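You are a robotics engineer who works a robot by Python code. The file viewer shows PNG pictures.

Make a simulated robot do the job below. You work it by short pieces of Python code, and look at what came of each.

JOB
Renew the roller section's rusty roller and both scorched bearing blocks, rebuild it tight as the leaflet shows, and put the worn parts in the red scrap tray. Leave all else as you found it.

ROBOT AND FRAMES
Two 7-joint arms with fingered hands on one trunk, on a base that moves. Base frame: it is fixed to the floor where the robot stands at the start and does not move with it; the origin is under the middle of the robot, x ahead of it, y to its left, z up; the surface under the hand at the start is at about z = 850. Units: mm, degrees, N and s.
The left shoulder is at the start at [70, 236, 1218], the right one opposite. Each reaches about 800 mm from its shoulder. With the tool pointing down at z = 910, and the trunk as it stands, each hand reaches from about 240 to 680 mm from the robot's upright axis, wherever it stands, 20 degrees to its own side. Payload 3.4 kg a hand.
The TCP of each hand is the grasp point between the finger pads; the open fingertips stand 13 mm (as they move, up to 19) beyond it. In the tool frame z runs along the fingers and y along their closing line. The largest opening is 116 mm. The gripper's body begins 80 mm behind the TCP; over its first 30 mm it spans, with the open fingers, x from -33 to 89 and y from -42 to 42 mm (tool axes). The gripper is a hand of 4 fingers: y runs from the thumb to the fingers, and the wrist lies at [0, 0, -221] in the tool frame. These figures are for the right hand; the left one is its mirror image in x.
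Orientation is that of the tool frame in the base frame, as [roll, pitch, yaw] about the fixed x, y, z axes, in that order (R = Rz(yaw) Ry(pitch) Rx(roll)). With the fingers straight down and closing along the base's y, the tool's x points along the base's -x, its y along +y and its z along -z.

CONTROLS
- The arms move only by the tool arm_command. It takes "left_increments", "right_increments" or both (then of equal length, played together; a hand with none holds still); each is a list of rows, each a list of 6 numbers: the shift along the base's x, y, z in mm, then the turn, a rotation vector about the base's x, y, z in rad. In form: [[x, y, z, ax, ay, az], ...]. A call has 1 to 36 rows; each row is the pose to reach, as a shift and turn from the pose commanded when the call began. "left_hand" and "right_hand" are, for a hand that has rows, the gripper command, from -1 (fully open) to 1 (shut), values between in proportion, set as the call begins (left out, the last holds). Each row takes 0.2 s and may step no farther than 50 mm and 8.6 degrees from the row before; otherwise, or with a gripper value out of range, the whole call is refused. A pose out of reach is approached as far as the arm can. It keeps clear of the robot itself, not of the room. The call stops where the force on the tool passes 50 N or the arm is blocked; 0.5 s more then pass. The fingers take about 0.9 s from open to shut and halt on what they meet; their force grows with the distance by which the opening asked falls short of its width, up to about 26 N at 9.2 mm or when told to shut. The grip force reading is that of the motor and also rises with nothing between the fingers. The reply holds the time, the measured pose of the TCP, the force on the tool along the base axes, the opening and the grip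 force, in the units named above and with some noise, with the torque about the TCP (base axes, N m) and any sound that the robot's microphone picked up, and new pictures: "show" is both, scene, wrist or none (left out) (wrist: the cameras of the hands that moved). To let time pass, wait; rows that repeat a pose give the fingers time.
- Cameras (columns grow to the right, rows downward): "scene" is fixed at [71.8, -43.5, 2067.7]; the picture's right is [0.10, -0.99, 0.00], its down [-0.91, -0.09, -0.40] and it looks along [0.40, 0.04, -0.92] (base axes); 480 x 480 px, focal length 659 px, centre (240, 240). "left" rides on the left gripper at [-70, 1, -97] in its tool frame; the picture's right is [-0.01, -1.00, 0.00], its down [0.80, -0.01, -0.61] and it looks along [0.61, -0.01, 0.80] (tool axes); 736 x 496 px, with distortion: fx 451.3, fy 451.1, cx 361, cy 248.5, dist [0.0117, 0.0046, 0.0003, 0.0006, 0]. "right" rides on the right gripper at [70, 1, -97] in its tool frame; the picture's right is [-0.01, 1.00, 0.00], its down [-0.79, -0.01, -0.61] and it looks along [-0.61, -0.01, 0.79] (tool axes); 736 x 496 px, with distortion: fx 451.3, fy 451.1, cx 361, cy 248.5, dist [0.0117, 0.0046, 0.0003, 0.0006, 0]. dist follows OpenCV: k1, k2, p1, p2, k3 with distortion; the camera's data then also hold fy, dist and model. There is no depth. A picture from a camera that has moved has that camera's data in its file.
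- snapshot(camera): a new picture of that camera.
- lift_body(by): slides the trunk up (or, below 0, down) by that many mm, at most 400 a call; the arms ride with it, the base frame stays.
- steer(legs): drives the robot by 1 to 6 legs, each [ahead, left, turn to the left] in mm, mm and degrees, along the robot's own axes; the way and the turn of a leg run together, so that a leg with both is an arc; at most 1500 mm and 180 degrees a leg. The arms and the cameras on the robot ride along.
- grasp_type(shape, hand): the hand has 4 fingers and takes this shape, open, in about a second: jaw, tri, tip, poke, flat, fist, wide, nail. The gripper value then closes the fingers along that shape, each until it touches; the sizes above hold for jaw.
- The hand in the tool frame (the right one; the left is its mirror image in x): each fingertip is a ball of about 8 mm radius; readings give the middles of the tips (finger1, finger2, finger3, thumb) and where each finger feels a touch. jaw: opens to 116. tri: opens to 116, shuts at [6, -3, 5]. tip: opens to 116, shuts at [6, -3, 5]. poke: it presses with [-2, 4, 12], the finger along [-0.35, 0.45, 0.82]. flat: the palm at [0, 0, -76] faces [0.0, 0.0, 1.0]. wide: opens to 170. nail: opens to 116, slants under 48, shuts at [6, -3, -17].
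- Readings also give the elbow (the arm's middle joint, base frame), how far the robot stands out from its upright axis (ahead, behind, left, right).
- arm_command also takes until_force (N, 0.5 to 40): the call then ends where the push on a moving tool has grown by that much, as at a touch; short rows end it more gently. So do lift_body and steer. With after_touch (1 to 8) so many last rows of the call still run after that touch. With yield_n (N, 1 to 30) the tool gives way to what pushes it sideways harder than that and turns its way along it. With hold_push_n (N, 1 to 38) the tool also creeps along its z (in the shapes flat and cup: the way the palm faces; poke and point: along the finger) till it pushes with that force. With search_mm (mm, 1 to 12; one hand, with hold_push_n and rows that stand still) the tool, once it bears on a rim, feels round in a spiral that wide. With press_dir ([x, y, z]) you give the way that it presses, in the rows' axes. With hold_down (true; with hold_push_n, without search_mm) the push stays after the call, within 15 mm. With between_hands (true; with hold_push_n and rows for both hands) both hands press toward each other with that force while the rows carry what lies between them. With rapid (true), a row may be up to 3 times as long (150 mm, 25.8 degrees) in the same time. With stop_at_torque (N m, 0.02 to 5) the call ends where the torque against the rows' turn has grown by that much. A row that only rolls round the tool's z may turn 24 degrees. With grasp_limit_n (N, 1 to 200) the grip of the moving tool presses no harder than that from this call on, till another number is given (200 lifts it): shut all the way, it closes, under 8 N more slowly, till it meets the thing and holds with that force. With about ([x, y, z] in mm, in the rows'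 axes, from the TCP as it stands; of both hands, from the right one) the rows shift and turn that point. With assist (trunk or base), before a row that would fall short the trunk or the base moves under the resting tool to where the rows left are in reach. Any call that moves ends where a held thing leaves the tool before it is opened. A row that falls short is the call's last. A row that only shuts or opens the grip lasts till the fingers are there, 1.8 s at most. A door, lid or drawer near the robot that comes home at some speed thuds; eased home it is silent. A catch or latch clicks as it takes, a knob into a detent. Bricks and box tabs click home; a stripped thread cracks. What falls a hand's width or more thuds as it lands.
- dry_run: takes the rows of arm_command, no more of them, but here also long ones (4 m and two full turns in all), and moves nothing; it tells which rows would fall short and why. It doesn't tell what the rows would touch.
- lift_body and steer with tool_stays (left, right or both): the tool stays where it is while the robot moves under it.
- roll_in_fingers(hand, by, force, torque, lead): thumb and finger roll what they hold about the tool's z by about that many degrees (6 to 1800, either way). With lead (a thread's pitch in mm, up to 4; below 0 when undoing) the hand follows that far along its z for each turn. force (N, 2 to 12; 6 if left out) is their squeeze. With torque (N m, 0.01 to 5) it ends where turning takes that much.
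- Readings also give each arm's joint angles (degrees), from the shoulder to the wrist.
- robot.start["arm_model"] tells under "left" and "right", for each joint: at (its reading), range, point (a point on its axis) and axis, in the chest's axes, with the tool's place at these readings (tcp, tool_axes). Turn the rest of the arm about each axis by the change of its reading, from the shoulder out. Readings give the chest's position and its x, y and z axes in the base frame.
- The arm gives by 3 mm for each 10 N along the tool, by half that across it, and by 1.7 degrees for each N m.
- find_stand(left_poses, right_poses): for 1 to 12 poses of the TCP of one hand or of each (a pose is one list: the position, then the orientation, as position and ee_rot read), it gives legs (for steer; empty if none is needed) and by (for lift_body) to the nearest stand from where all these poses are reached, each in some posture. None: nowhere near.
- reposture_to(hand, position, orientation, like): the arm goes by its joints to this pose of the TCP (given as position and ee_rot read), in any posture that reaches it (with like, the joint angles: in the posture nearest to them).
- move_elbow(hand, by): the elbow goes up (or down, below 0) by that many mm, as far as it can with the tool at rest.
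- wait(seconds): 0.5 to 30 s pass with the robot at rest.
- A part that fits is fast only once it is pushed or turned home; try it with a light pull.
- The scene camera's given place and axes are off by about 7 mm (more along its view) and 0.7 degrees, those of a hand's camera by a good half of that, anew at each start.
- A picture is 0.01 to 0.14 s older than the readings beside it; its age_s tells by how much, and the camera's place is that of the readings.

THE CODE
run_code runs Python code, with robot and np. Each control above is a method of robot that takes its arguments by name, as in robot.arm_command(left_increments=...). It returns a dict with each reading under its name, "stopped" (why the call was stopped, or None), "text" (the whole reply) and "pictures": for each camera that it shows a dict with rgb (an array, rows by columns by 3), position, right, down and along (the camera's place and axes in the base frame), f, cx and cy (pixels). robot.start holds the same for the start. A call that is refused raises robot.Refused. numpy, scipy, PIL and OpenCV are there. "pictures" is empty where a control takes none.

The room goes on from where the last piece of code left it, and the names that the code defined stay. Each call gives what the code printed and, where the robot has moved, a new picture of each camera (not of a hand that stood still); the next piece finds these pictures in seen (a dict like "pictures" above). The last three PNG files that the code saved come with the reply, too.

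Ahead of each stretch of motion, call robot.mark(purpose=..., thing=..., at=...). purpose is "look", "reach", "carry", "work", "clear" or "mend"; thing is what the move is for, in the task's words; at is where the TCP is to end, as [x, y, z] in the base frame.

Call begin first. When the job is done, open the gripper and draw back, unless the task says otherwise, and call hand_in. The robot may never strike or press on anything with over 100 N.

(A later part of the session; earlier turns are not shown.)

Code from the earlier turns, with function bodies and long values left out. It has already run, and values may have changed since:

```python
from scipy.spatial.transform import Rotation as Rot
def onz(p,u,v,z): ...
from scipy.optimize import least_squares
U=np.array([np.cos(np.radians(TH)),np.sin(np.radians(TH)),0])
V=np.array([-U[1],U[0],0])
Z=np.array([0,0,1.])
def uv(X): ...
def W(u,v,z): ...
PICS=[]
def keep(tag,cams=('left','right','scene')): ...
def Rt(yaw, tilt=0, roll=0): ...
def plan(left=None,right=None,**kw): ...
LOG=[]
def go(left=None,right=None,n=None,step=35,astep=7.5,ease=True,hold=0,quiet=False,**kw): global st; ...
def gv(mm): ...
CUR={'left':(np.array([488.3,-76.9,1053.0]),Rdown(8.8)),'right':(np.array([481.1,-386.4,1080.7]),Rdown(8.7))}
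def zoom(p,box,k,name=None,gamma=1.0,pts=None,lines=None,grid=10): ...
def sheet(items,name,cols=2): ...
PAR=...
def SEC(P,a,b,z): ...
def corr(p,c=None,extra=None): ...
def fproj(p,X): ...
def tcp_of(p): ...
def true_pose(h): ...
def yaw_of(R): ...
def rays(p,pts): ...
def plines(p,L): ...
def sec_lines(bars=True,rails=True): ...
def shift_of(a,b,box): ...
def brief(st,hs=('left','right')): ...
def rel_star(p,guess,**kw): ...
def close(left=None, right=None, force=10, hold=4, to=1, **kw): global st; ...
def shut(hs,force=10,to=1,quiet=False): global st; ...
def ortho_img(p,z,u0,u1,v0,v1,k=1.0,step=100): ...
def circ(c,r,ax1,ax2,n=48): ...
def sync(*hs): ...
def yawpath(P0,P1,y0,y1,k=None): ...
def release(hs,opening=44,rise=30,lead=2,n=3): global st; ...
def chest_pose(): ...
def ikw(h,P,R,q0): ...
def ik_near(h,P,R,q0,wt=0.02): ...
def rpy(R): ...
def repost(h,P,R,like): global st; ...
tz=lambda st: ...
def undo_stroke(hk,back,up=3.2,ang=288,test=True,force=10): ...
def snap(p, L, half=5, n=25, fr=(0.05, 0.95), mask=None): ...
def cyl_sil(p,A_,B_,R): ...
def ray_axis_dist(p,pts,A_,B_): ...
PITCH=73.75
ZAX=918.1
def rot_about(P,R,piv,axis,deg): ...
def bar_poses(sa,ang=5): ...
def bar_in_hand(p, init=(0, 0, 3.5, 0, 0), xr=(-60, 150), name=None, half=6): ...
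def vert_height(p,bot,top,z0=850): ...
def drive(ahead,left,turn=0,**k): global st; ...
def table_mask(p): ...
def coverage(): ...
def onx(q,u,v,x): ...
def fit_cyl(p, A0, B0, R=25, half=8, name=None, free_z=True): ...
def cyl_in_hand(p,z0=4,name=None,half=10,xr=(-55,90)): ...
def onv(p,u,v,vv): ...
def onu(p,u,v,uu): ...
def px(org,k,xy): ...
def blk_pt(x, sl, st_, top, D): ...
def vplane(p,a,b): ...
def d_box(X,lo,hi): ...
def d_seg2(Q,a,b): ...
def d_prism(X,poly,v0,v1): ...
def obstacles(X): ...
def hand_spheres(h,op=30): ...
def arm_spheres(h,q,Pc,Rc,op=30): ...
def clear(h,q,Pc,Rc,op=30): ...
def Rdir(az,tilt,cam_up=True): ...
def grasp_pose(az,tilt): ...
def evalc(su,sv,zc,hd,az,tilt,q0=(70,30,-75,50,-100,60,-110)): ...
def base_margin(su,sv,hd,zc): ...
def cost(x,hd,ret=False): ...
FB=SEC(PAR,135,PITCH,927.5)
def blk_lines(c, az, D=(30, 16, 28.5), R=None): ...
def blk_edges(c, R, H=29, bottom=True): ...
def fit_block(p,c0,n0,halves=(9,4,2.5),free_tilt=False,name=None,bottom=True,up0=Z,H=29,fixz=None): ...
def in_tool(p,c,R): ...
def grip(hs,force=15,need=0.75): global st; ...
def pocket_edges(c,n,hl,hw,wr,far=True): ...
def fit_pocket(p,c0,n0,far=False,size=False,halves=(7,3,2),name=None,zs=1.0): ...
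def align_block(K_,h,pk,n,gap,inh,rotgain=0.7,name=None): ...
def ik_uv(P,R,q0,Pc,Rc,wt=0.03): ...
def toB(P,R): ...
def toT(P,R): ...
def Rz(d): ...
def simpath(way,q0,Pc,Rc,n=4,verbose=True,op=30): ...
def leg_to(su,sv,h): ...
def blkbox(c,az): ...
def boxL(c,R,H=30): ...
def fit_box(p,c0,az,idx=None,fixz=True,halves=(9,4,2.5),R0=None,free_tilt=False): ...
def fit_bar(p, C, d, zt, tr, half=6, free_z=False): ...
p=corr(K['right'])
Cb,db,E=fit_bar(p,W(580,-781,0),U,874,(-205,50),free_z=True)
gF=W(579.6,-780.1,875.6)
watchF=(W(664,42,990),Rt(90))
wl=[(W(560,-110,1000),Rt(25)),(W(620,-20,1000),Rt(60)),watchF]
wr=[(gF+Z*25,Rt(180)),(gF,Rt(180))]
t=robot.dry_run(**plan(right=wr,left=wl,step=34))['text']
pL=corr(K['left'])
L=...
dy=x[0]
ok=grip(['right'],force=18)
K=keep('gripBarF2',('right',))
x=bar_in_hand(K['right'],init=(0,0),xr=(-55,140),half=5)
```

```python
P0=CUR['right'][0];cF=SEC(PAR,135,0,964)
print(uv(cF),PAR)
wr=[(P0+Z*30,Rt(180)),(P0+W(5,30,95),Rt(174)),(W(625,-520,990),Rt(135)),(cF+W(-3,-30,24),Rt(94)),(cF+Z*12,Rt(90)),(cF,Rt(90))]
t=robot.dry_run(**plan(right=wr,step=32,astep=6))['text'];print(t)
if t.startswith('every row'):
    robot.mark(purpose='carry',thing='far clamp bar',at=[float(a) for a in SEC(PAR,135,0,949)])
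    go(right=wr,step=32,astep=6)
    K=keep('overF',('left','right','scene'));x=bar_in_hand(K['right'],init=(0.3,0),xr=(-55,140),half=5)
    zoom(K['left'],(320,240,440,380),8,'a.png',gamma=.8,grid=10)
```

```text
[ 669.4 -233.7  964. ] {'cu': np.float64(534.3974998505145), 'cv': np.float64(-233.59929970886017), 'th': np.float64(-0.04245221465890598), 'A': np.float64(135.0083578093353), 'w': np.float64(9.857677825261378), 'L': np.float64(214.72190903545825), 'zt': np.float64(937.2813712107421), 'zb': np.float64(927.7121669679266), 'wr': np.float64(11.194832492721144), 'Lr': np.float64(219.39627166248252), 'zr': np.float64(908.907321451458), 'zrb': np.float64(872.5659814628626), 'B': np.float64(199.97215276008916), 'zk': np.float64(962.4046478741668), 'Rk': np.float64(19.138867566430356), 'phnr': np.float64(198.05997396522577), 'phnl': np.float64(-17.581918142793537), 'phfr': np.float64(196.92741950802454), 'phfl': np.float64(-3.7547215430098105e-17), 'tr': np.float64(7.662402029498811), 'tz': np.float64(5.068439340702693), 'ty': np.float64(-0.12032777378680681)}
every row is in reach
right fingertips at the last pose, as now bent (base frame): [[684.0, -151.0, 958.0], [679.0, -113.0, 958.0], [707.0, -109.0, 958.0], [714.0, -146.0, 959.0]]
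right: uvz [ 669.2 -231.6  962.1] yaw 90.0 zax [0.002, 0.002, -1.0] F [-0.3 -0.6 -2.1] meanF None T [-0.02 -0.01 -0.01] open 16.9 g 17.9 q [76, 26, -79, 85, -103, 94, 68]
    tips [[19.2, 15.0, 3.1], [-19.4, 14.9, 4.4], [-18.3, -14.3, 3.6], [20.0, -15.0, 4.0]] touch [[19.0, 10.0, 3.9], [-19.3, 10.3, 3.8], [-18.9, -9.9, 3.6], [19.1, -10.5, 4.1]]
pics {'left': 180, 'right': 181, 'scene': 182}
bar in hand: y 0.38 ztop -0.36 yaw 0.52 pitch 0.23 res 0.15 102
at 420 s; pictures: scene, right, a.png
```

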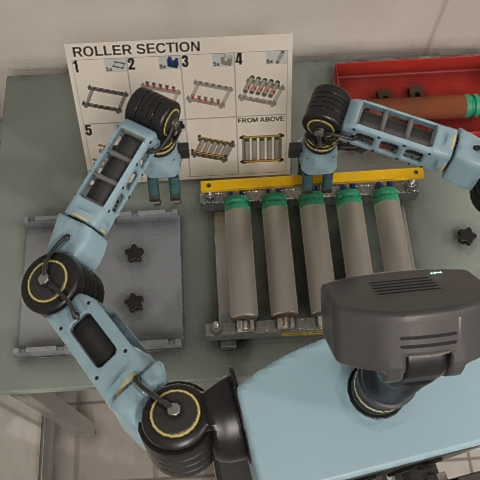

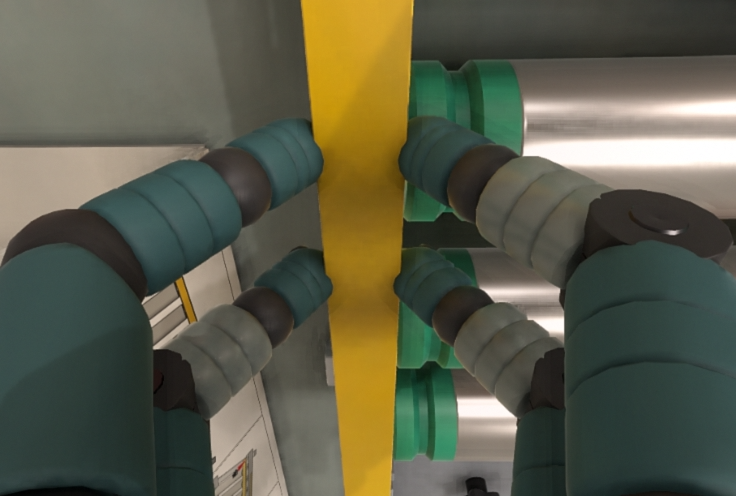

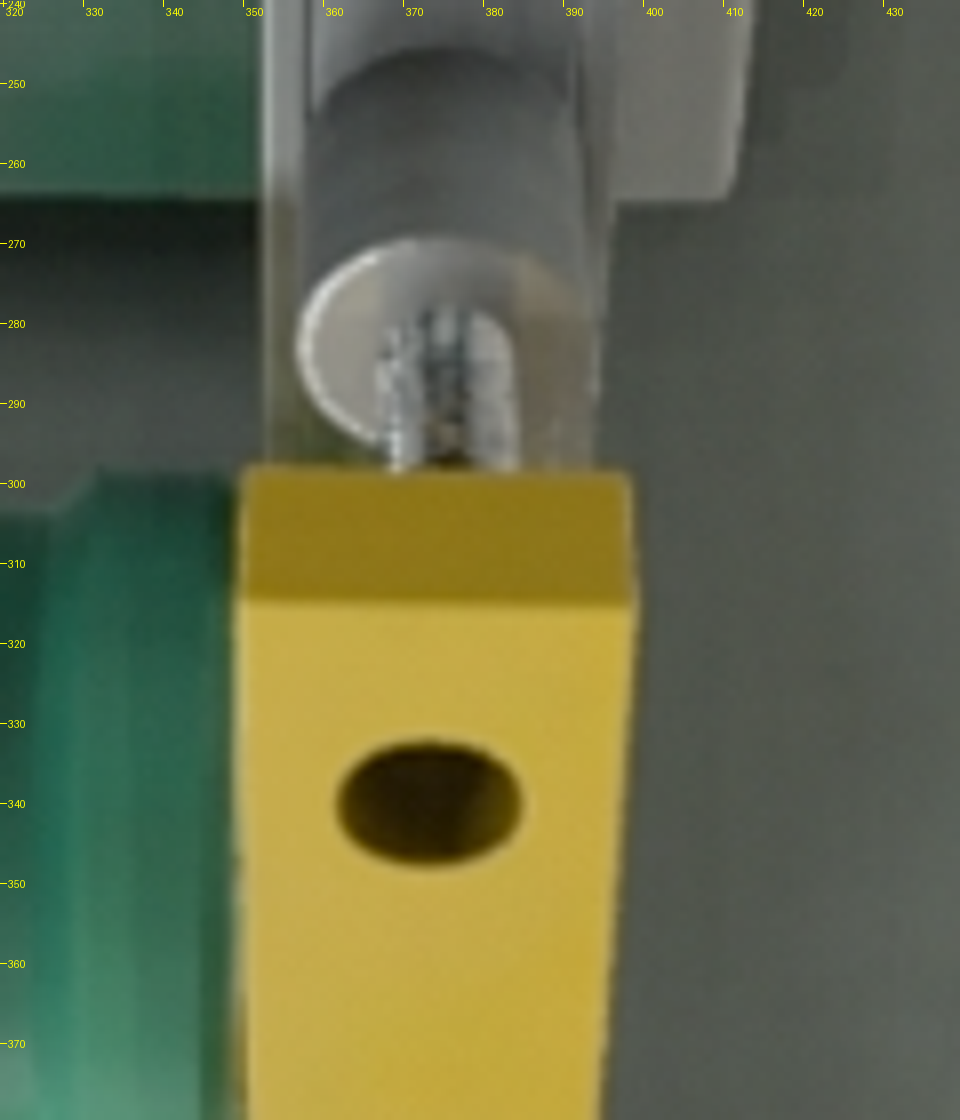

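```python
def dark_centroid(p,c,r):
    a=p['rgb'].astype(float)[...,0];x0,y0=int(round(c[0])),int(round(c[1]))
    w_=a[y0-r:y0+r+1,x0-r:x0+r+1];hi=np.percentile(w_,85);w_=np.clip(hi*0.9-w_,0,None);yy,xx=np.mgrid[-r:r+1,-r:r+1]
    return np.array([x0+(w_*xx).sum()/w_.sum(),y0+(w_*yy).sum()/w_.sum()])
def circ3(c,r): 
    t=np.linspace(0,2*np.pi,40);return c+np.outer(np.cos(t),U)*r+np.outer(np.sin(t),V)*r
pL=corr(K['left']);pR=corr(K['right']);PR,RR=tcp_of(K['right']);print('right tcp',uv(PR),yaw_of(RR))
Cb,db,E=fit_bar(pL,cF,V,962.5,(90,205),free_z=True,half=8)
print('bar yaw vs V',np.degrees(np.arctan2(-db@U,db@V)))
hp=dark_centroid(pL,(373,340),13);print(hp)
for z in (961,962,963,964): print(z,uv(onz(pL,*hp,z)).round(2),'end',uv(onz(pL,374.3,315,z)).round(2),'w %.2f'%np.linalg.norm(onz(pL,349.3,314.7,z)-onz(pL,399.3,315.3,z)))
print('collar',uv(onz(pL,375.0,283,927.5)),'model',uv(SEC(PAR,135,200,927.5)))
zoom(pL,(340,240,420,360),9,'a.png',gamma=.8,grid=10,lines=[fproj(pL,circ3(SEC(PAR,135,200,z),r)) for z,r in ((927.5,8),(927.5,4),(908.9,8))]+plines(pL,sec_lines(bars=False)))
S0=corr(PICS[178]);S1=corr(K['scene'])
it=[]
for S_,z in ((S0,947),(S1,962.5)):
    for b in (200,-200):
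        q=fproj(S_,SEC(PAR,135,b,z))[0];qi=q.astype(int);it.append((S_,(qi[0]-14,qi[1]-14,qi[0]+14,qi[1]+14),16,dict(pts=q,grid=5)))
        if z>950: h_=dark_centroid(S_,q,3);print(b,q,h_,uv(onz(S_,*h_,z)-SEC(PAR,135,b,z)).round(2))
sheet(it,'b.png')
```

```text
right tcp [ 670.18 -231.63  964.58] 90.09811049389029
bar: side 0.59 yaw 0.43 dz 2.56 res 0.12 121
bar yaw vs V 0.43095005524232377
[373.04 339.87]
961 [667.42 -35.2  961.  ] end [667.54 -20.02 961.  ] w 20.33
962 [667.37 -34.04 962.  ] end [667.49 -18.98 962.  ] w 20.17
963 [667.32 -32.88 963.  ] end [667.44 -17.93 963.  ] w 20.01
964 [667.27 -31.72 964.  ] end [667.39 -16.89 964.  ] w 19.85
collar [668.93 -32.87 927.5 ] model [669.55 -33.7  927.5 ]
200 [208.72 184.39] [208.23 184.98] [-1.23  0.98  0.  ]
-200 [415.42 173.24] [415.56 171.87] [ 2.99 -0.77  0.  ]
at 420 s; pictures: a.png, b.png
```

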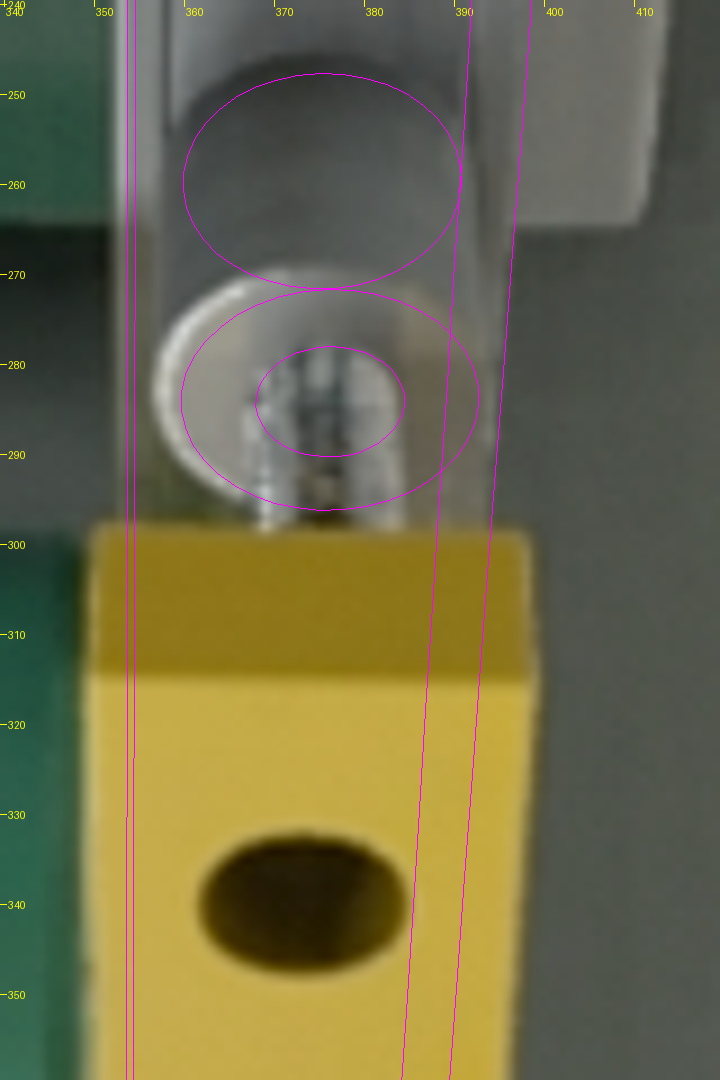

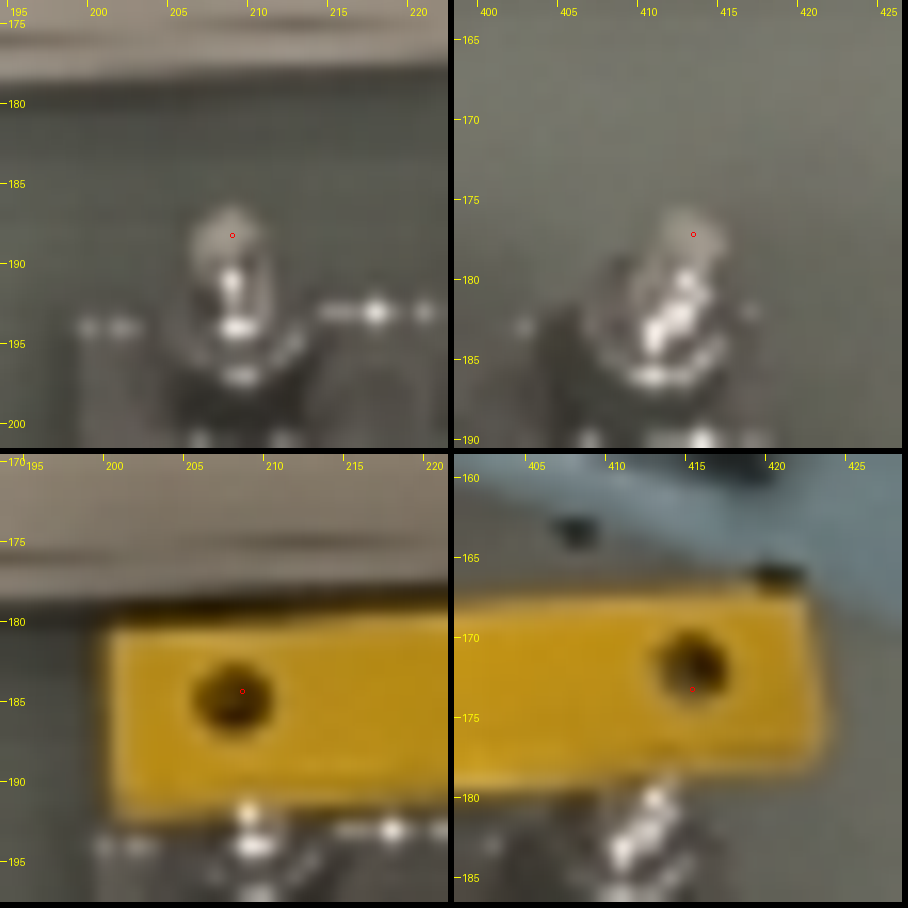

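```python
P_,R_=CUR['right']
go(right=[(P_+W(-0.2,-0.4,-4.0),Rz(-0.52)@R_)],n=2,hold=1)
def bar_check(sa,zt,tag):
    global K
    K=keep(tag,('left','right','scene'));pL=corr(K['left']);S1=corr(K['scene']);PR,RR=tcp_of(K['right'])
    x=bar_in_hand(K['right'],init=(0.3,0),xr=(-55,140),half=5);print('right tcp',uv(PR).round(1),'yaw %.2f'%yaw_of(RR))
    Cb,db,E=fit_bar(pL,SEC(PAR,sa*135,0,zt),V,zt,(90,205),free_z=True,half=8)
    q=fproj(pL,SEC(PAR,sa*135,200,zt))[0];hp=dark_centroid(pL,q,16);hp=dark_centroid(pL,hp,13)
    for z in (zt-1,zt,zt+1): print(' left cam hole - stud at z',z,uv(onz(pL,*hp,z)-SEC(PAR,sa*135,200,z))[:2].round(2))
    for b in (200,-200):
        q2=fproj(S1,SEC(PAR,sa*135,b,zt))[0];h_=dark_centroid(S1,q2,3);h_=dark_centroid(S1,h_,3);print(' scene',b,uv(onz(S1,*h_,zt)-SEC(PAR,sa*135,b,zt))[:2].round(2))
    q=q.astype(int)
    zoom(pL,(q[0]-40,q[1]-95,q[0]+40,q[1]+25),8,'a.png',gamma=.8,grid=10,lines=[fproj(pL,circ3(SEC(PAR,sa*135,200,z),r)) for z,r in ((927.5,9),(927.5,4),(zt,4.75))]+plines(pL,sec_lines(bars=False)))
bar_check(1,959.5,'atF2')
```

```text
right: uvz [ 669.  -231.7  959.4] yaw 89.5 zax [0.0, -0.0, -1.0] F [-0.6  0.2 -2. ] meanF None T [-0.03 -0.01  0.  ] open 16.9 g 17.9 q [76, 26, -79, 85, -103, 93, 68]
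    tips [[19.2, 15.0, 3.1], [-19.4, 14.9, 4.4], [-18.3, -14.3, 3.6], [20.0, -15.0, 4.0]] touch [[19.2, 10.6, 4.1], [-18.6, 9.6, 4.2], [-18.7, -10.6, 3.7], [19.5, -9.1, 3.7]]
pics {'left': 183, 'right': 184, 'scene': 185}
bar in hand: y 0.39 ztop -0.43 yaw 0.53 pitch 0.16 res 0.19 100
right tcp [ 669.3 -231.7  959.7] yaw 89.54
bar: side 0.88 yaw -0.02 dz 0.56 res 0.06 121
 left cam hole - stud at z 958.5 [-1.02  0.88]
 left cam hole - stud at z 959.5 [-1.07  2.  ]
 left cam hole - stud at z 960.5 [-1.13  3.12]
 scene 200 [-0.83  1.03]
 scene -200 [ 0.7  -0.32]
at 421 s; pictures: scene, right, a.png
```

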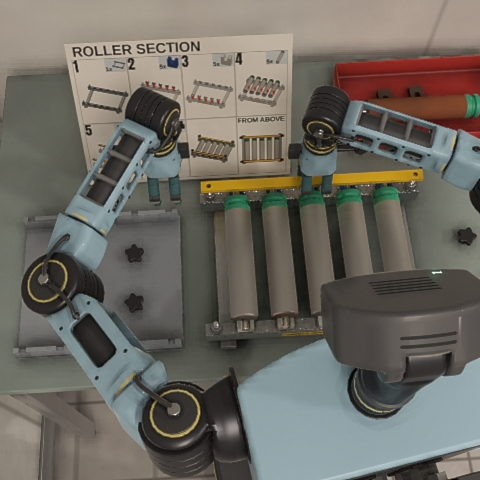

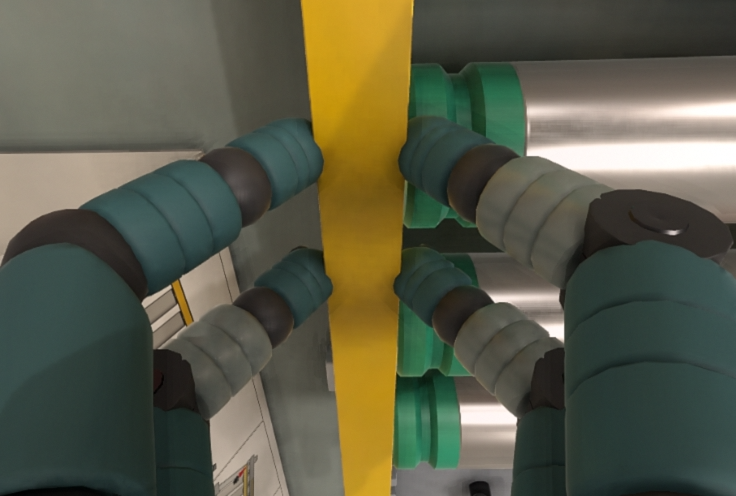

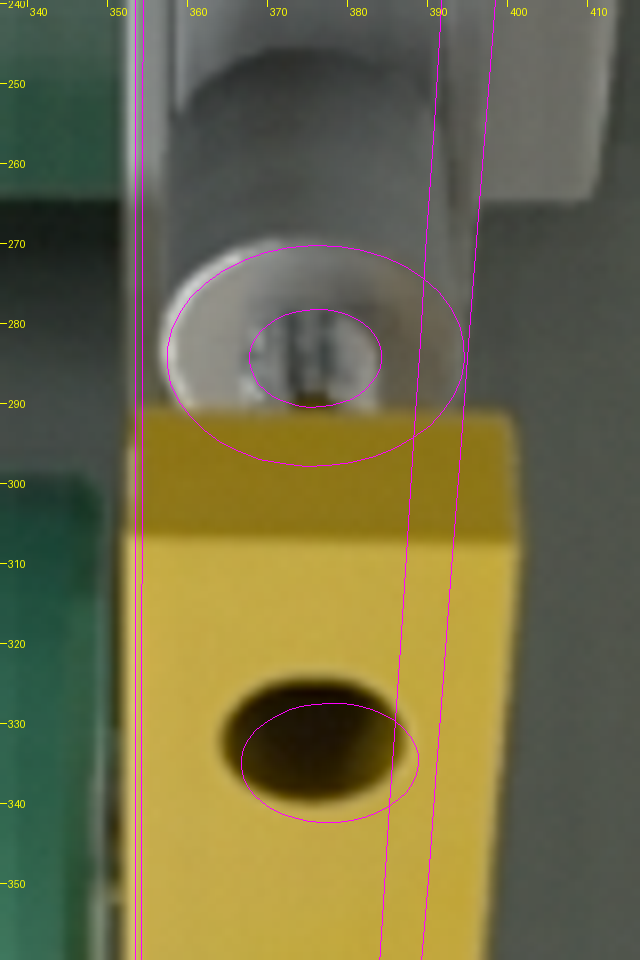

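```python
rows=[list(W(0.15,-0.6,-1))+[0,0,0]]+[list(W(0.15,-0.6,-1-d))+[0,0,0] for d in (2,4,6,8,9.5)]
st=robot.arm_command(right_increments=[[float(a) for a in r] for r in rows],until_force=4);LOG.append(st);brief(st,['right']);sync('right')
bar_check(1,CUR['right'][0][2],'onF2')
```

```text
STOPPED: stopped in row 6 (right hand): the force on the tool changed by as much as was asked; the commanded pose now lies on the row's line, as far along as the tool got
right: uvz [ 668.8 -232.   950.9] yaw 89.4 zax [-0.002, -0.002, -1.0] F [-0.6 -0.7 -0.6] meanF None T [-0.04  0.06  0.01] open 16.9 g 17.9 q [75, 26, -80, 84, -104, 93, 68]
    tips [[19.2, 15.0, 3.1], [-19.4, 14.9, 4.4], [-18.5, -14.7, 3.5], [18.0, -15.1, 4.0]] touch [[19.2, 10.2, 5.2], [-19.7, 10.0, 4.0], [-18.6, -9.2, 4.0], [18.3, -10.0, 5.0]]
   stopped in row 6 (right hand) : the force on the tool changed by as much as was asked; the commanded pose now lies on the row's line, as far along as the tool got
pics {'left': 186, 'right': 187, 'scene': 188}
bar in hand: y -0.03 ztop -0.39 yaw 0.77 pitch 0.28 res 0.15 104
right tcp [ 670.8 -233.1  952.2] yaw 89.53
bar: side 0.15 yaw 0.15 dz 0.11 res 0.12 121
 left cam hole - stud at z 950.562566843488 [-0.91  0.16]
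 left cam hole - stud at z 951.562566843488 [-0.97  1.22]
 left cam hole - stud at z 952.562566843488 [-1.02  2.28]
 scene 200 [-0.67  0.2 ]
 scene -200 [ 2.22 -0.72]
at 423 s; pictures: scene, right, a.png
```

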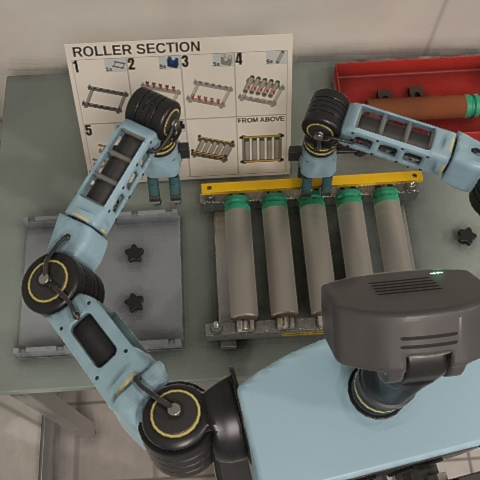

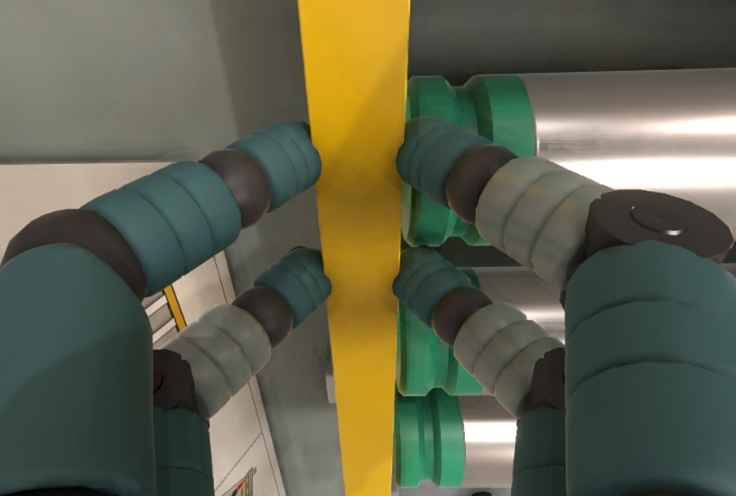

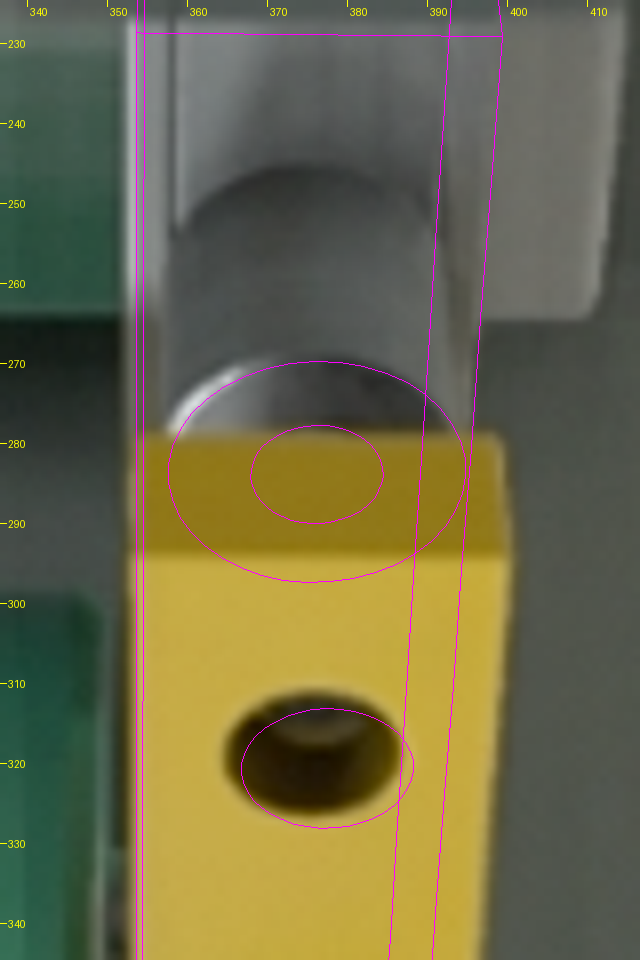

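```python
S1=corr(K['scene']);it=[]
for b in (200,-200):
    q=fproj(S1,SEC(PAR,135,b,951.5))[0];qi=q.astype(int);it.append((S1,(qi[0]-14,qi[1]-14,qi[0]+14,qi[1]+14),16,dict(pts=q,grid=5)))
sheet(it,'b.png')
```

```text
at 423 s; pictures: b.png
```

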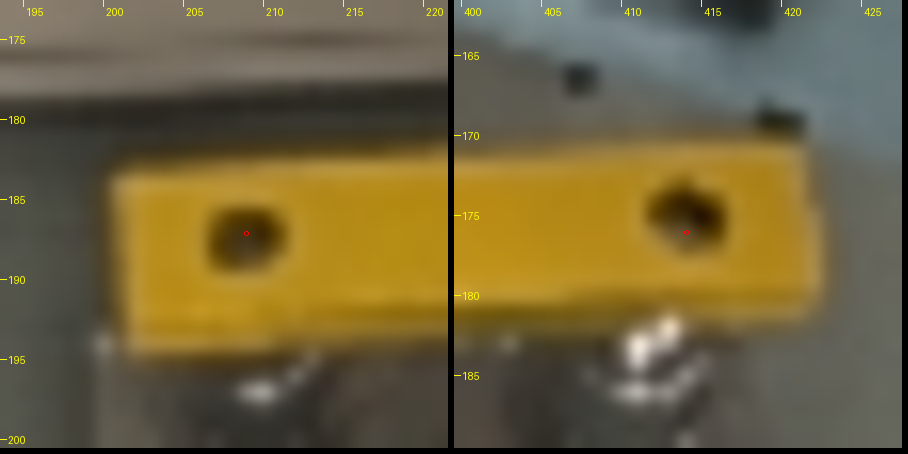

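```python
robot.mark(purpose='clear',thing='far clamp bar',at=[float(a) for a in SEC(PAR,135,0,985)])
shut(['right'],force=1)
release(['right'],opening=38,rise=34,lead=3,n=3)
print([ (k,v) for x_ in LOG[-2:] for k,v in x_.items() if 'sound' in k or 'heard' in k])
K=keep('relF2',('left','right','scene'));pL=corr(K['left']);pR=corr(K['right'])
fit_bar(pL,SEC(PAR,135,0,937.3),V,937.3,(90,205),free_z=True,half=6)
fit_bar(pR,SEC(PAR,135,0,937.3),V,937.3,(-60,200),free_z=True,half=6)
zoom(pL,(300,200,460,400),5,'a.png',gamma=.8,grid=20,lines=plines(pL,sec_lines(rails=False)))
S1=corr(K['scene']);zoom(S1,(190,160,440,215),5,'b.png',lines=plines(S1,sec_lines(rails=False)),grid=20)
```

```text
right: uvz [ 668.9 -231.9  950.9] yaw 89.4 zax [-0.0, -0.002, -1.0] F [ 0.1 -1.  -1.5] meanF [-0.7 -1.  -1. ] T [-0.03  0.05  0.  ] open 17.5 g 2.5 q [75, 26, -80, 84, -104, 92, 68]
    tips [[19.2, 15.0, 3.1], [-19.4, 14.9, 4.4], [-19.1, -15.4, 4.8], [17.8, -16.2, 5.1]] touch [[17.3, 11.6, 7.0], [-19.1, 8.8, 3.9], [-18.7, -11.1, 4.4], [17.0, -11.1, 3.8]]
right: uvz [ 668.9 -232.3  985.4] yaw 89.4 zax [0.0, -0.0, -1.0] F [-0.2 -0.5 -0.7] meanF None T [ 0.04 -0.01 -0.02] open 38.2 g 0.1 q [78, 26, -78, 85, -101, 96, 68]
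    tips [[18.5, 27.8, 5.2], [-18.4, 27.6, 5.4], [-19.4, -27.7, 5.4], [17.8, -27.5, 5.5]] touch None
[]
pics {'left': 189, 'right': 190, 'scene': 191}
bar: side 0.57 yaw -0.06 dz -0.17 res 0.08 121
bar: side 0.02 yaw -0.01 dz -0.34 res 0.13 111
at 426 s; pictures: scene, right, a.png, b.png
```

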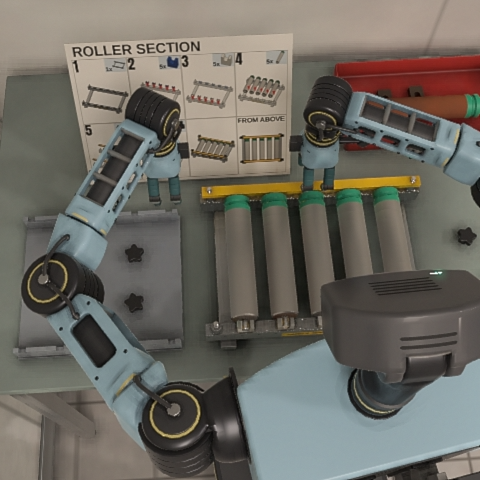

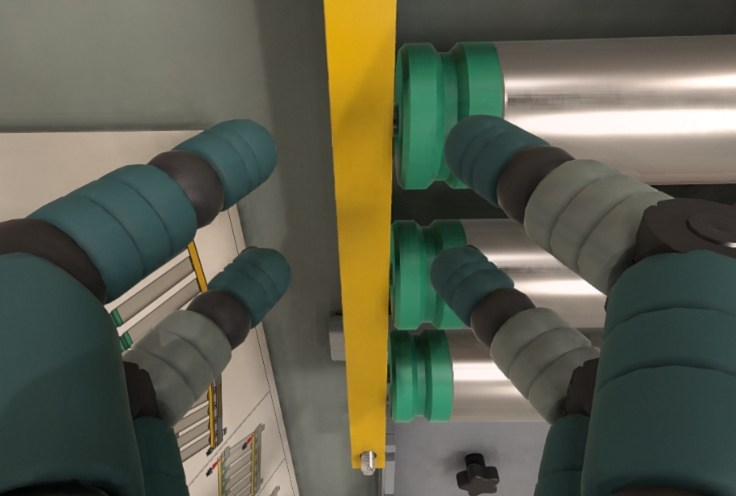

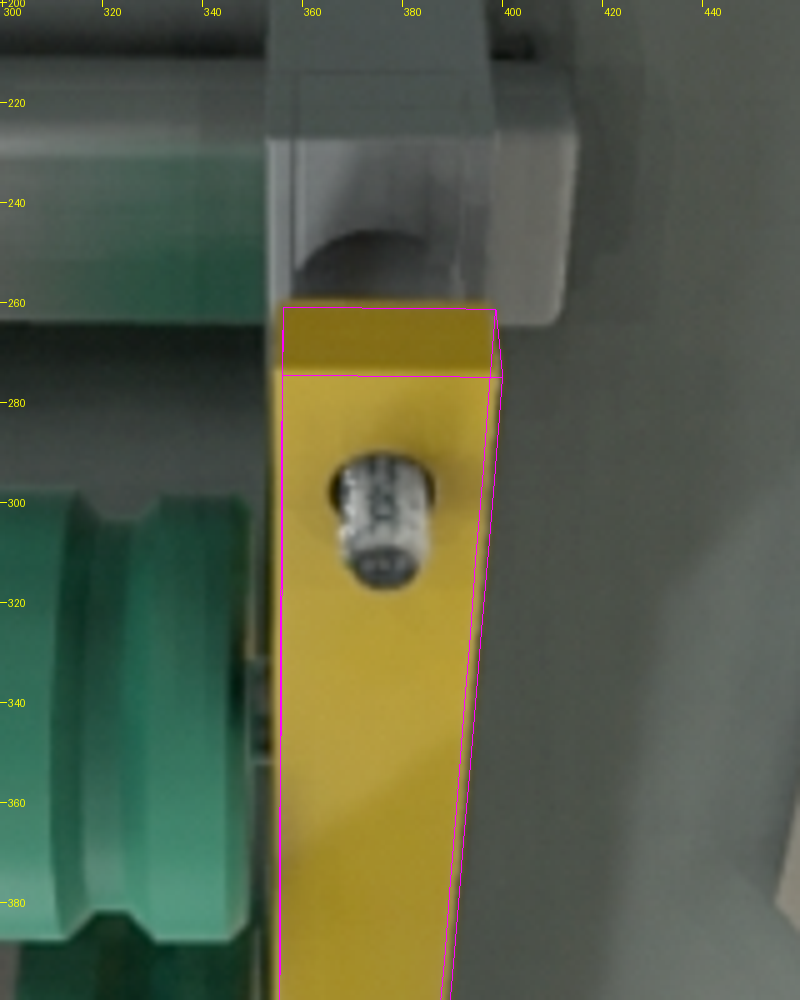

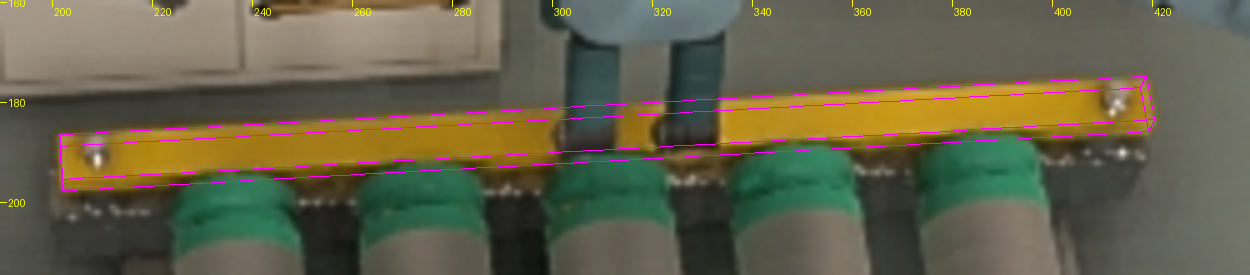

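```python
gN=W(579.4,-841.8,875.6)
P0=CUR['right'][0]
wr=[(W(660,-300,1005),Rt(100)),(W(610,-620,1000),Rt(150)),(gN+W(0,15,85),Rt(178)),(gN+Z*45,Rt(180))]
wl=[(W(550,55,995),Rt(83)),(W(436,47,990),Rt(77))]
t=robot.dry_run(**plan(right=wr,left=wl,step=38))['text'];print(t)
if t.startswith('every row'):
    robot.mark(purpose='reach',thing='near clamp bar',at=[float(a) for a in gN])
    go(right=wr,left=wl,step=38)
    K=keep('hoverBarN2',('left','right','scene'));p=corr(K['right']);print(uv(tcp_of(K['right'])[0]))
    Cb,db,E=fit_bar(p,gN,U,875,(-205,50),free_z=True);print(uv(Cb))
    hp=dark_centroid(p,fproj(p,Cb-db*200)[0],10);hp=dark_centroid(p,hp,10)
    for dz in (-1,0,1): print(uv(onz(p,*hp,Cb[2]+dz)).round(1))
    pL=corr(K['left']);L=sec_lines(bars=False)+[(SEC(PAR,-135,200,909),SEC(PAR,-135,200,947))]
    zoom(pL,(200,100,520,420),3,'a.png',gamma=.8,lines=plines(pL,L),grid=20)
```

```text
every row is in reach
left fingertips at the last pose, as now bent (base frame): [[387.0, 134.0, 985.0], [385.0, 96.0, 985.0], [459.0, 90.0, 986.0], [462.0, 127.0, 986.0]]
right fingertips at the last pose, as now bent (base frame): [[720.0, -771.0, 914.0], [682.0, -776.0, 914.0], [674.0, -722.0, 914.0], [711.0, -717.0, 915.0]]
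left: uvz [436.2  49.3 989.5] yaw 76.7 zax [0.005, 0.004, -1.0] F [ 0.9 -0.4 -0.7] meanF None T [-0.02  0.01  0.03] open 59.3 g 0.1 q [63, 72, -65, 139, -97, 95, 41]
    tips [[-19.0, 37.7, 4.7], [19.0, 37.3, 5.2], [19.1, -37.1, 4.8], [-18.4, -36.6, 5.3]] touch None
right: uvz [ 579.3 -840.5  919.5] yaw 179.8 zax [0.0, 0.002, -1.0] F [0.1 0.1 0. ] meanF None T [-0.03 -0.03 -0.01] open 37.9 g 0.0 q [62, 95, -82, 69, -80, 72, -108]
    tips [[18.5, 27.8, 5.2], [-18.4, 27.6, 5.4], [-19.4, -27.7, 5.4], [17.8, -27.5, 5.5]] touch None
pics {'left': 192, 'right': 193, 'scene': 194}
[ 579.47 -841.19  920.69]
bar: side 2.89 yaw 0.64 dz 0.11 res 0.14 117
[ 579.4  -838.91  875.11]
[ 378.1 -841.2  874.1]
[ 380.  -841.2  875.1]
[ 381.9 -841.2  876.1]
at 431 s; pictures: scene, right, left, a.png
```

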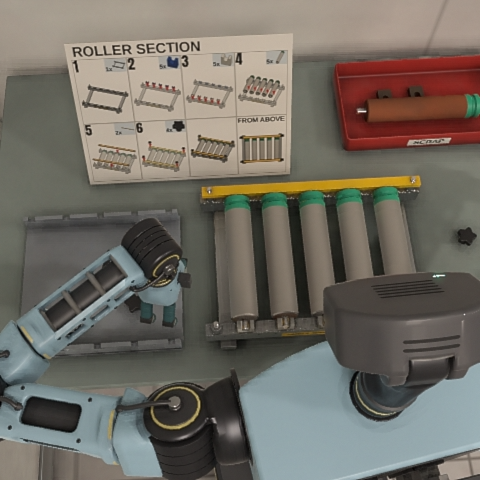

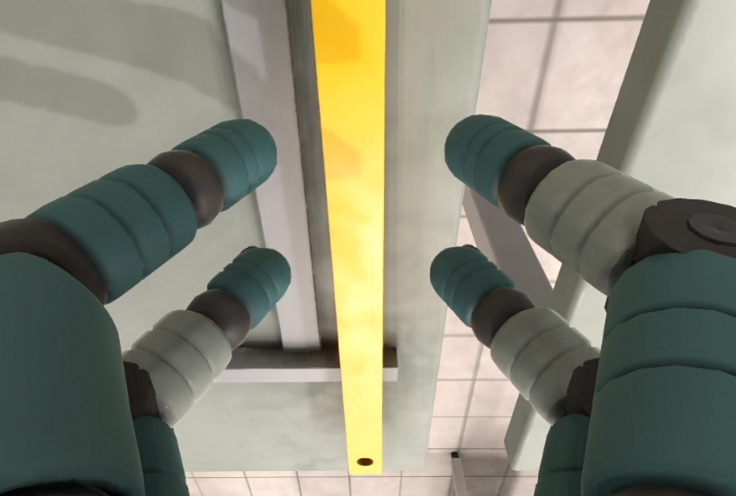

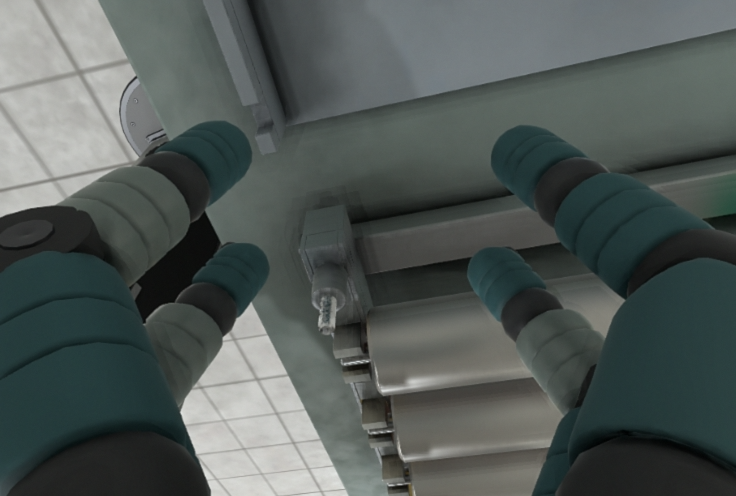

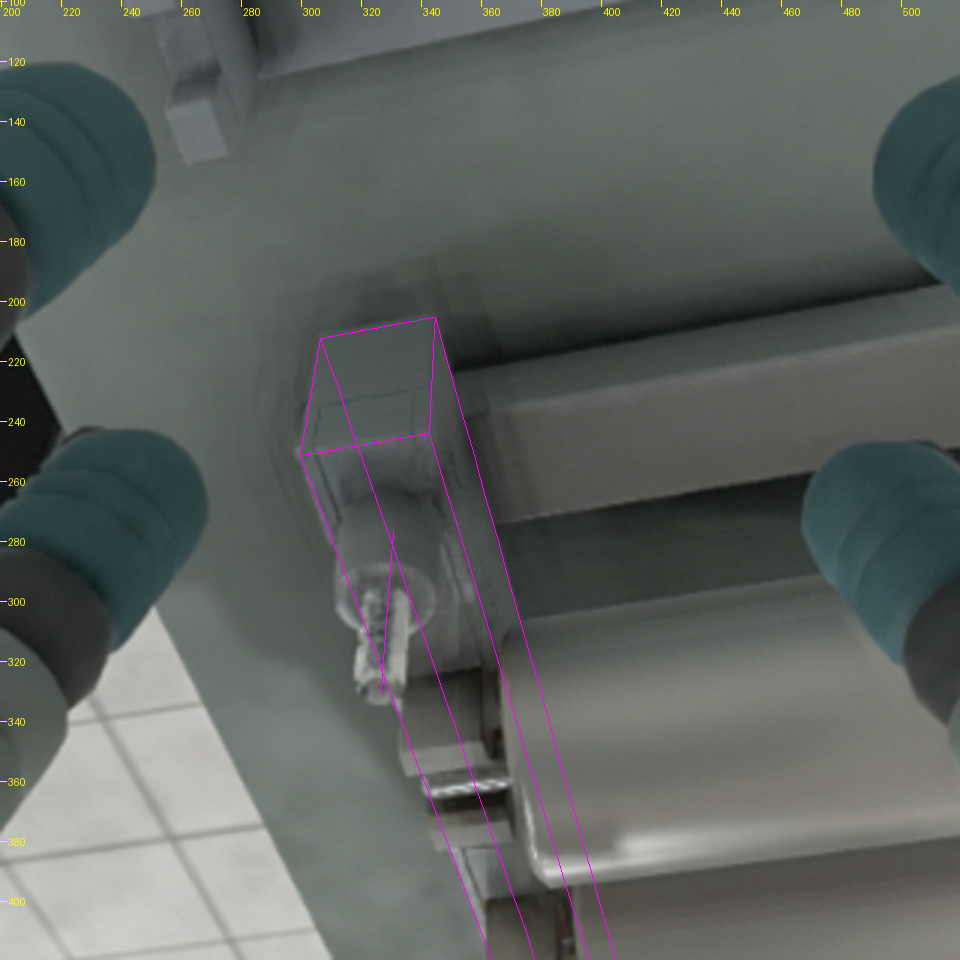

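```python
CUR['right']=tcp_of(K['right'])
gN=W(580,-838.9,875.8)
go(right=[(gN+Z*18,Rt(180.64)),(gN,Rt(180.64))],step=14)
K=keep('atBarN2',('right',));x=bar_in_hand(K['right'],init=(0,0),xr=(-55,140),half=7)
if abs(x[1])<3 and abs(x[0])<2.5:
    close(right=(0,-x[0],0,0),force=18,hold=3)
    ok=grip(['right'],force=18);print(ok)
    K=keep('gripBarN2',('right',));x=bar_in_hand(K['right'],init=(0,0),xr=(-55,140),half=5)
```

```text
right: uvz [ 579.8 -838.9  874.5] yaw -179.2 zax [-0.002, 0.005, -1.0] F [-0.  -0.2 -0.3] meanF None T [ 0.01  0.01 -0.05] open 37.9 g 0.0 q [58, 92, -86, 65, -76, 66, -110]
    tips [[18.5, 27.8, 5.2], [-18.4, 27.6, 5.4], [-19.4, -27.7, 5.4], [17.8, -27.5, 5.5]] touch None
pics {'right': 195}
bar in hand: y -0.11 ztop 0.32 yaw -0.06 pitch 0.08 res 0.17 114
right: uvz [ 579.7 -838.9  874. ] yaw -179.2 zax [-0.002, 0.003, -1.0] F [ 0.2 -0.   0.1] meanF [ 0.  -0.1 -0.3] T [-0.01  0.01  0.04] open 16.8 g 17.9 q [58, 92, -86, 65, -77, 65, -110]
    tips [[19.0, 15.2, 4.0], [-18.4, 14.6, 3.7], [-19.3, -14.9, 3.9], [18.3, -14.8, 4.0]] touch [[19.1, 9.6, 3.9], [-18.9, 10.3, 4.4], [-19.0, -10.3, 3.6], [18.7, -10.0, 4.3]]
right: uvz [ 579.7 -838.9  874. ] yaw -179.2 zax [-0.002, 0.003, -1.0] F [ 0.2 -0.5  0.7] meanF [ 0.2 -0.2  0.3] T [-0.04  0.02  0.  ] open 16.8 g 17.7 q [58, 92, -86, 65, -77, 65, -110]
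    tips [[19.0, 15.2, 4.0], [-18.4, 14.6, 3.7], [-19.3, -14.9, 3.9], [18.3, -14.8, 4.0]] touch [[19.7, 9.8, 4.3], [-18.7, 10.1, 3.9], [-18.8, -11.0, 4.4], [19.6, -10.2, 4.0]]
True
pics {'right': 196}
bar in hand: y 0.48 ztop -0.63 yaw -0.10 pitch -0.06 res 0.17 107
at 435 s; pictures: scene, right
```

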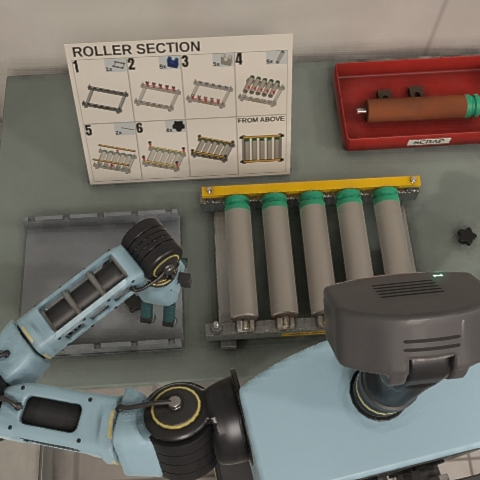

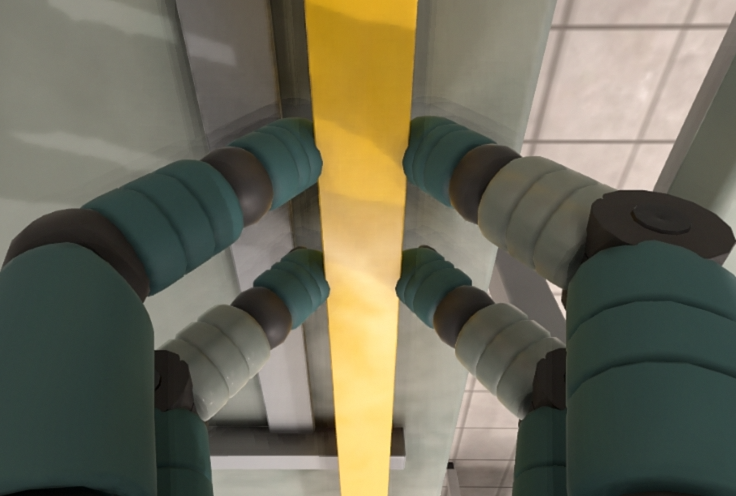

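```python
P0,R0=CUR['right'];cN=SEC(PAR,-135,0,963.5)+W(-0.4,0,0)
wr=[(P0+Z*30,R0),(P0+W(0,35,95),Rt(172)),(W(555,-520,990),Rt(128)),(W(515,-340,990),Rt(103)),(W(445,-258,985),Rt(92)),(cN+W(3,-2,13),Rt(90)),(cN,Rt(90))]
Pc,Rc=toT(*chest_pose());o=simpath([toT(P0,R0)]+[toT(*w) for w in wr],st['right_joint angles'],Pc,Rc,n=2,verbose=False)
print([ (round(e,1),int(q[3])) for q,e,_ in o])
t=robot.dry_run(**plan(right=wr,step=32,astep=6))['text'];print(t)
if t.startswith('every row'):
    robot.mark(purpose='carry',thing='near clamp bar',at=[float(a) for a in SEC(PAR,-135,0,949)])
    go(right=wr,step=32,astep=6)
    bar_check(-1,963.5,'overN2')
```

```text
[(np.float64(0.0), 66), (np.float64(0.0), 67), (np.float64(0.0), 74), (np.float64(0.0), 80), (np.float64(0.0), 97), (np.float64(0.0), 111), (np.float64(0.0), 121), (np.float64(0.0), 128), (np.float64(0.0), 134), (np.float64(0.0), 133), (np.float64(0.0), 136), (np.float64(0.0), 136), (np.float64(0.0), 137), (np.float64(0.0), 138), (np.float64(0.0), 137), (np.float64(0.0), 137)]
every row is in reach
right fingertips at the last pose, as now bent (base frame): [[417.0, -193.0, 958.0], [411.0, -156.0, 958.0], [441.0, -151.0, 958.0], [446.0, -189.0, 958.0]]
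right: uvz [ 398.6 -234.   962.5] yaw 90.3 zax [0.005, -0.002, -1.0] F [ 0.6 -0.2 -1.8] meanF None T [ 0.02  0.04 -0.02] open 16.6 g 17.7 q [70, 28, -85, 138, -106, 100, 118]
    tips [[19.0, 15.2, 4.0], [-18.4, 14.6, 3.7], [-19.3, -14.9, 3.9], [18.3, -15.5, 4.4]] touch [[18.0, 9.8, 4.0], [-19.3, 10.1, 4.0], [-18.1, -11.3, 4.4], [17.8, -9.9, 3.9]]
pics {'left': 197, 'right': 198, 'scene': 199}
bar in hand: y 0.11 ztop -0.94 yaw 0.07 pitch 0.05 res 0.25 94
right tcp [ 399.5 -233.3  963.2] yaw 90.39
bar: side -7.06 yaw 0.13 dz 15.15 res 0.08 94
 left cam hole - stud at z 962.5 [-1.42 -1.58]
 left cam hole - stud at z 963.5 [-1.02 -0.37]
 left cam hole - stud at z 964.5 [-0.62  0.85]
 scene 200 [-2.59 -1.21]
Traceback (most recent call last):
  File "code148", line 9, in <module>
    bar_check(-1,963.5,'overN2')
    ~~~~~~~~~^^^^^^^^^^^^^^^^^^^
  File "code142", line 11, in bar_check
    q2=fproj(S1,SEC(PAR,sa*135,b,zt))[0];h_=dark_centroid(S1,q2,3);h_=dark_centroid(S1,h_,3);print(' scene',b,uv(onz(S1,*h_,zt)-SEC(PAR,sa*135,b,zt))[:2].round(2))
                                                                      ~~~~~~~~~~~~~^^^^^^^^^
  File "code141", line 2, in dark_centroid
    a=p['rgb'].astype(float)[...,0];x0,y0=int(round(c[0])),int(round(c[1]))
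                                              ~~~~~^^^^^^
ValueError: cannot convert float NaN to integer
at 442 s; pictures: scene, right
```

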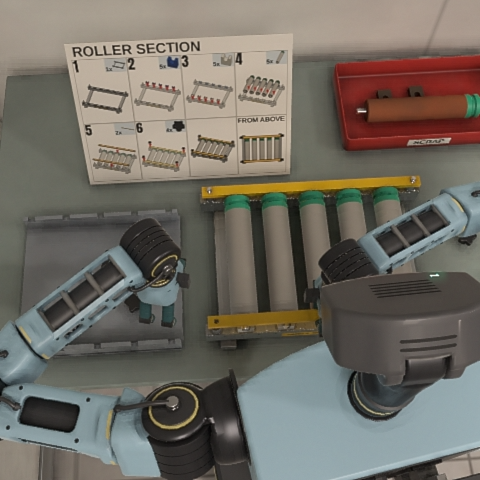

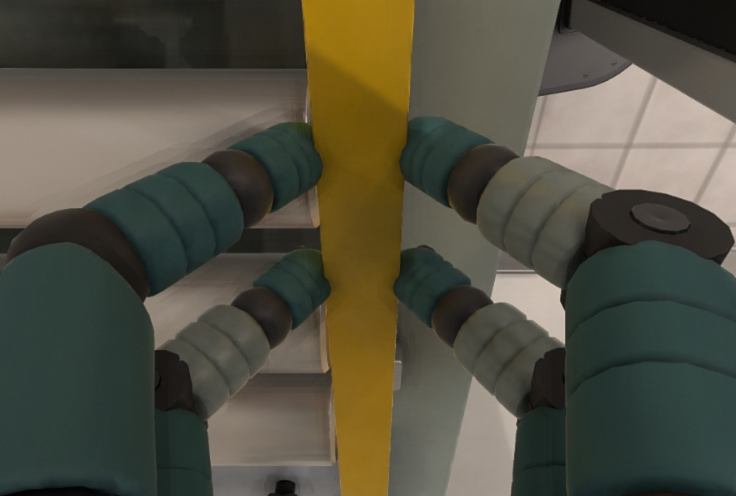

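```python
def avg_pose(h,n=6):
    T=[true_pose(h) for i in range(n)];return np.mean([t[0] for t in T],0),Rot.from_matrix([t[1] for t in T]).mean().as_matrix(),np.std([yaw_of(t[1]) for t in T])
def bar_check2(sa,tag):
    global K
    K=keep(tag,('left','right','scene'));pL=corr(K['left']);PR,RR,sd=avg_pose('right')
    x=bar_in_hand(K['right'],init=(0.1,-0.6),xr=(-55,140),half=4)
    ends=[PR+RR@np.array([-t,x[0]+np.radians(x[2])*t,x[1]+np.radians(x[3])*t]) for t in (200,-200)]
    print('right tcp',uv(PR).round(1),'yaw %.2f sd %.2f'%(yaw_of(RR),sd),'holes - studs by the hand',[uv(e-SEC(PAR,sa*135,b,0)).round(2) for e,b in zip(ends,(200,-200))])
    zt=ends[0][2];q=fproj(pL,SEC(PAR,sa*135,200,zt))[0];hp=dark_centroid(pL,q,16);hp=dark_centroid(pL,hp,13)
    for z in (zt-1,zt,zt+1): print(' left cam hole - stud at z %.1f'%z,uv(onz(pL,*hp,z)-SEC(PAR,sa*135,200,z))[:2].round(2))
    q=q.astype(int)
    zoom(pL,(q[0]-45,q[1]-95,q[0]+55,q[1]+30),8,'a.png',gamma=.8,grid=10,lines=[fproj(pL,circ3(SEC(PAR,sa*135,200,z),r)) for z,r in ((927.5,9),(927.5,4),(zt,4.75))]+plines(pL,sec_lines(bars=False)))
    S1=corr(K['scene']);q=fproj(S1,SEC(PAR,sa*135,200,zt))[0];qi=q.astype(int);zoom(S1,(qi[0]-14,qi[1]-14,qi[0]+110,qi[1]+14),10,'b.png',pts=q,grid=10,lines=plines(S1,[(SEC(PAR,sa*135+w,215,zt),SEC(PAR,sa*135+w,-215,zt)) for w in (10,-10)]))
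bar_check2(-1,'overN3')
```

```text
pics {'left': 200, 'right': 201, 'scene': 202}
bar in hand: y 0.11 ztop -0.94 yaw 0.07 pitch 0.08 res 0.24 94
right tcp [ 399.5 -233.3  963.2] yaw 90.39 sd 0.00 holes - studs by the hand [array([ -1.7 ,   0.19, 963.09]), array([  1.76,   0.21, 965.26])]
 left cam hole - stud at z 962.1 [-1.58 -2.08]
 left cam hole - stud at z 963.1 [-1.19 -0.86]
 left cam hole - stud at z 964.1 [-0.79  0.35]
at 442 s; pictures: a.png, b.png
```

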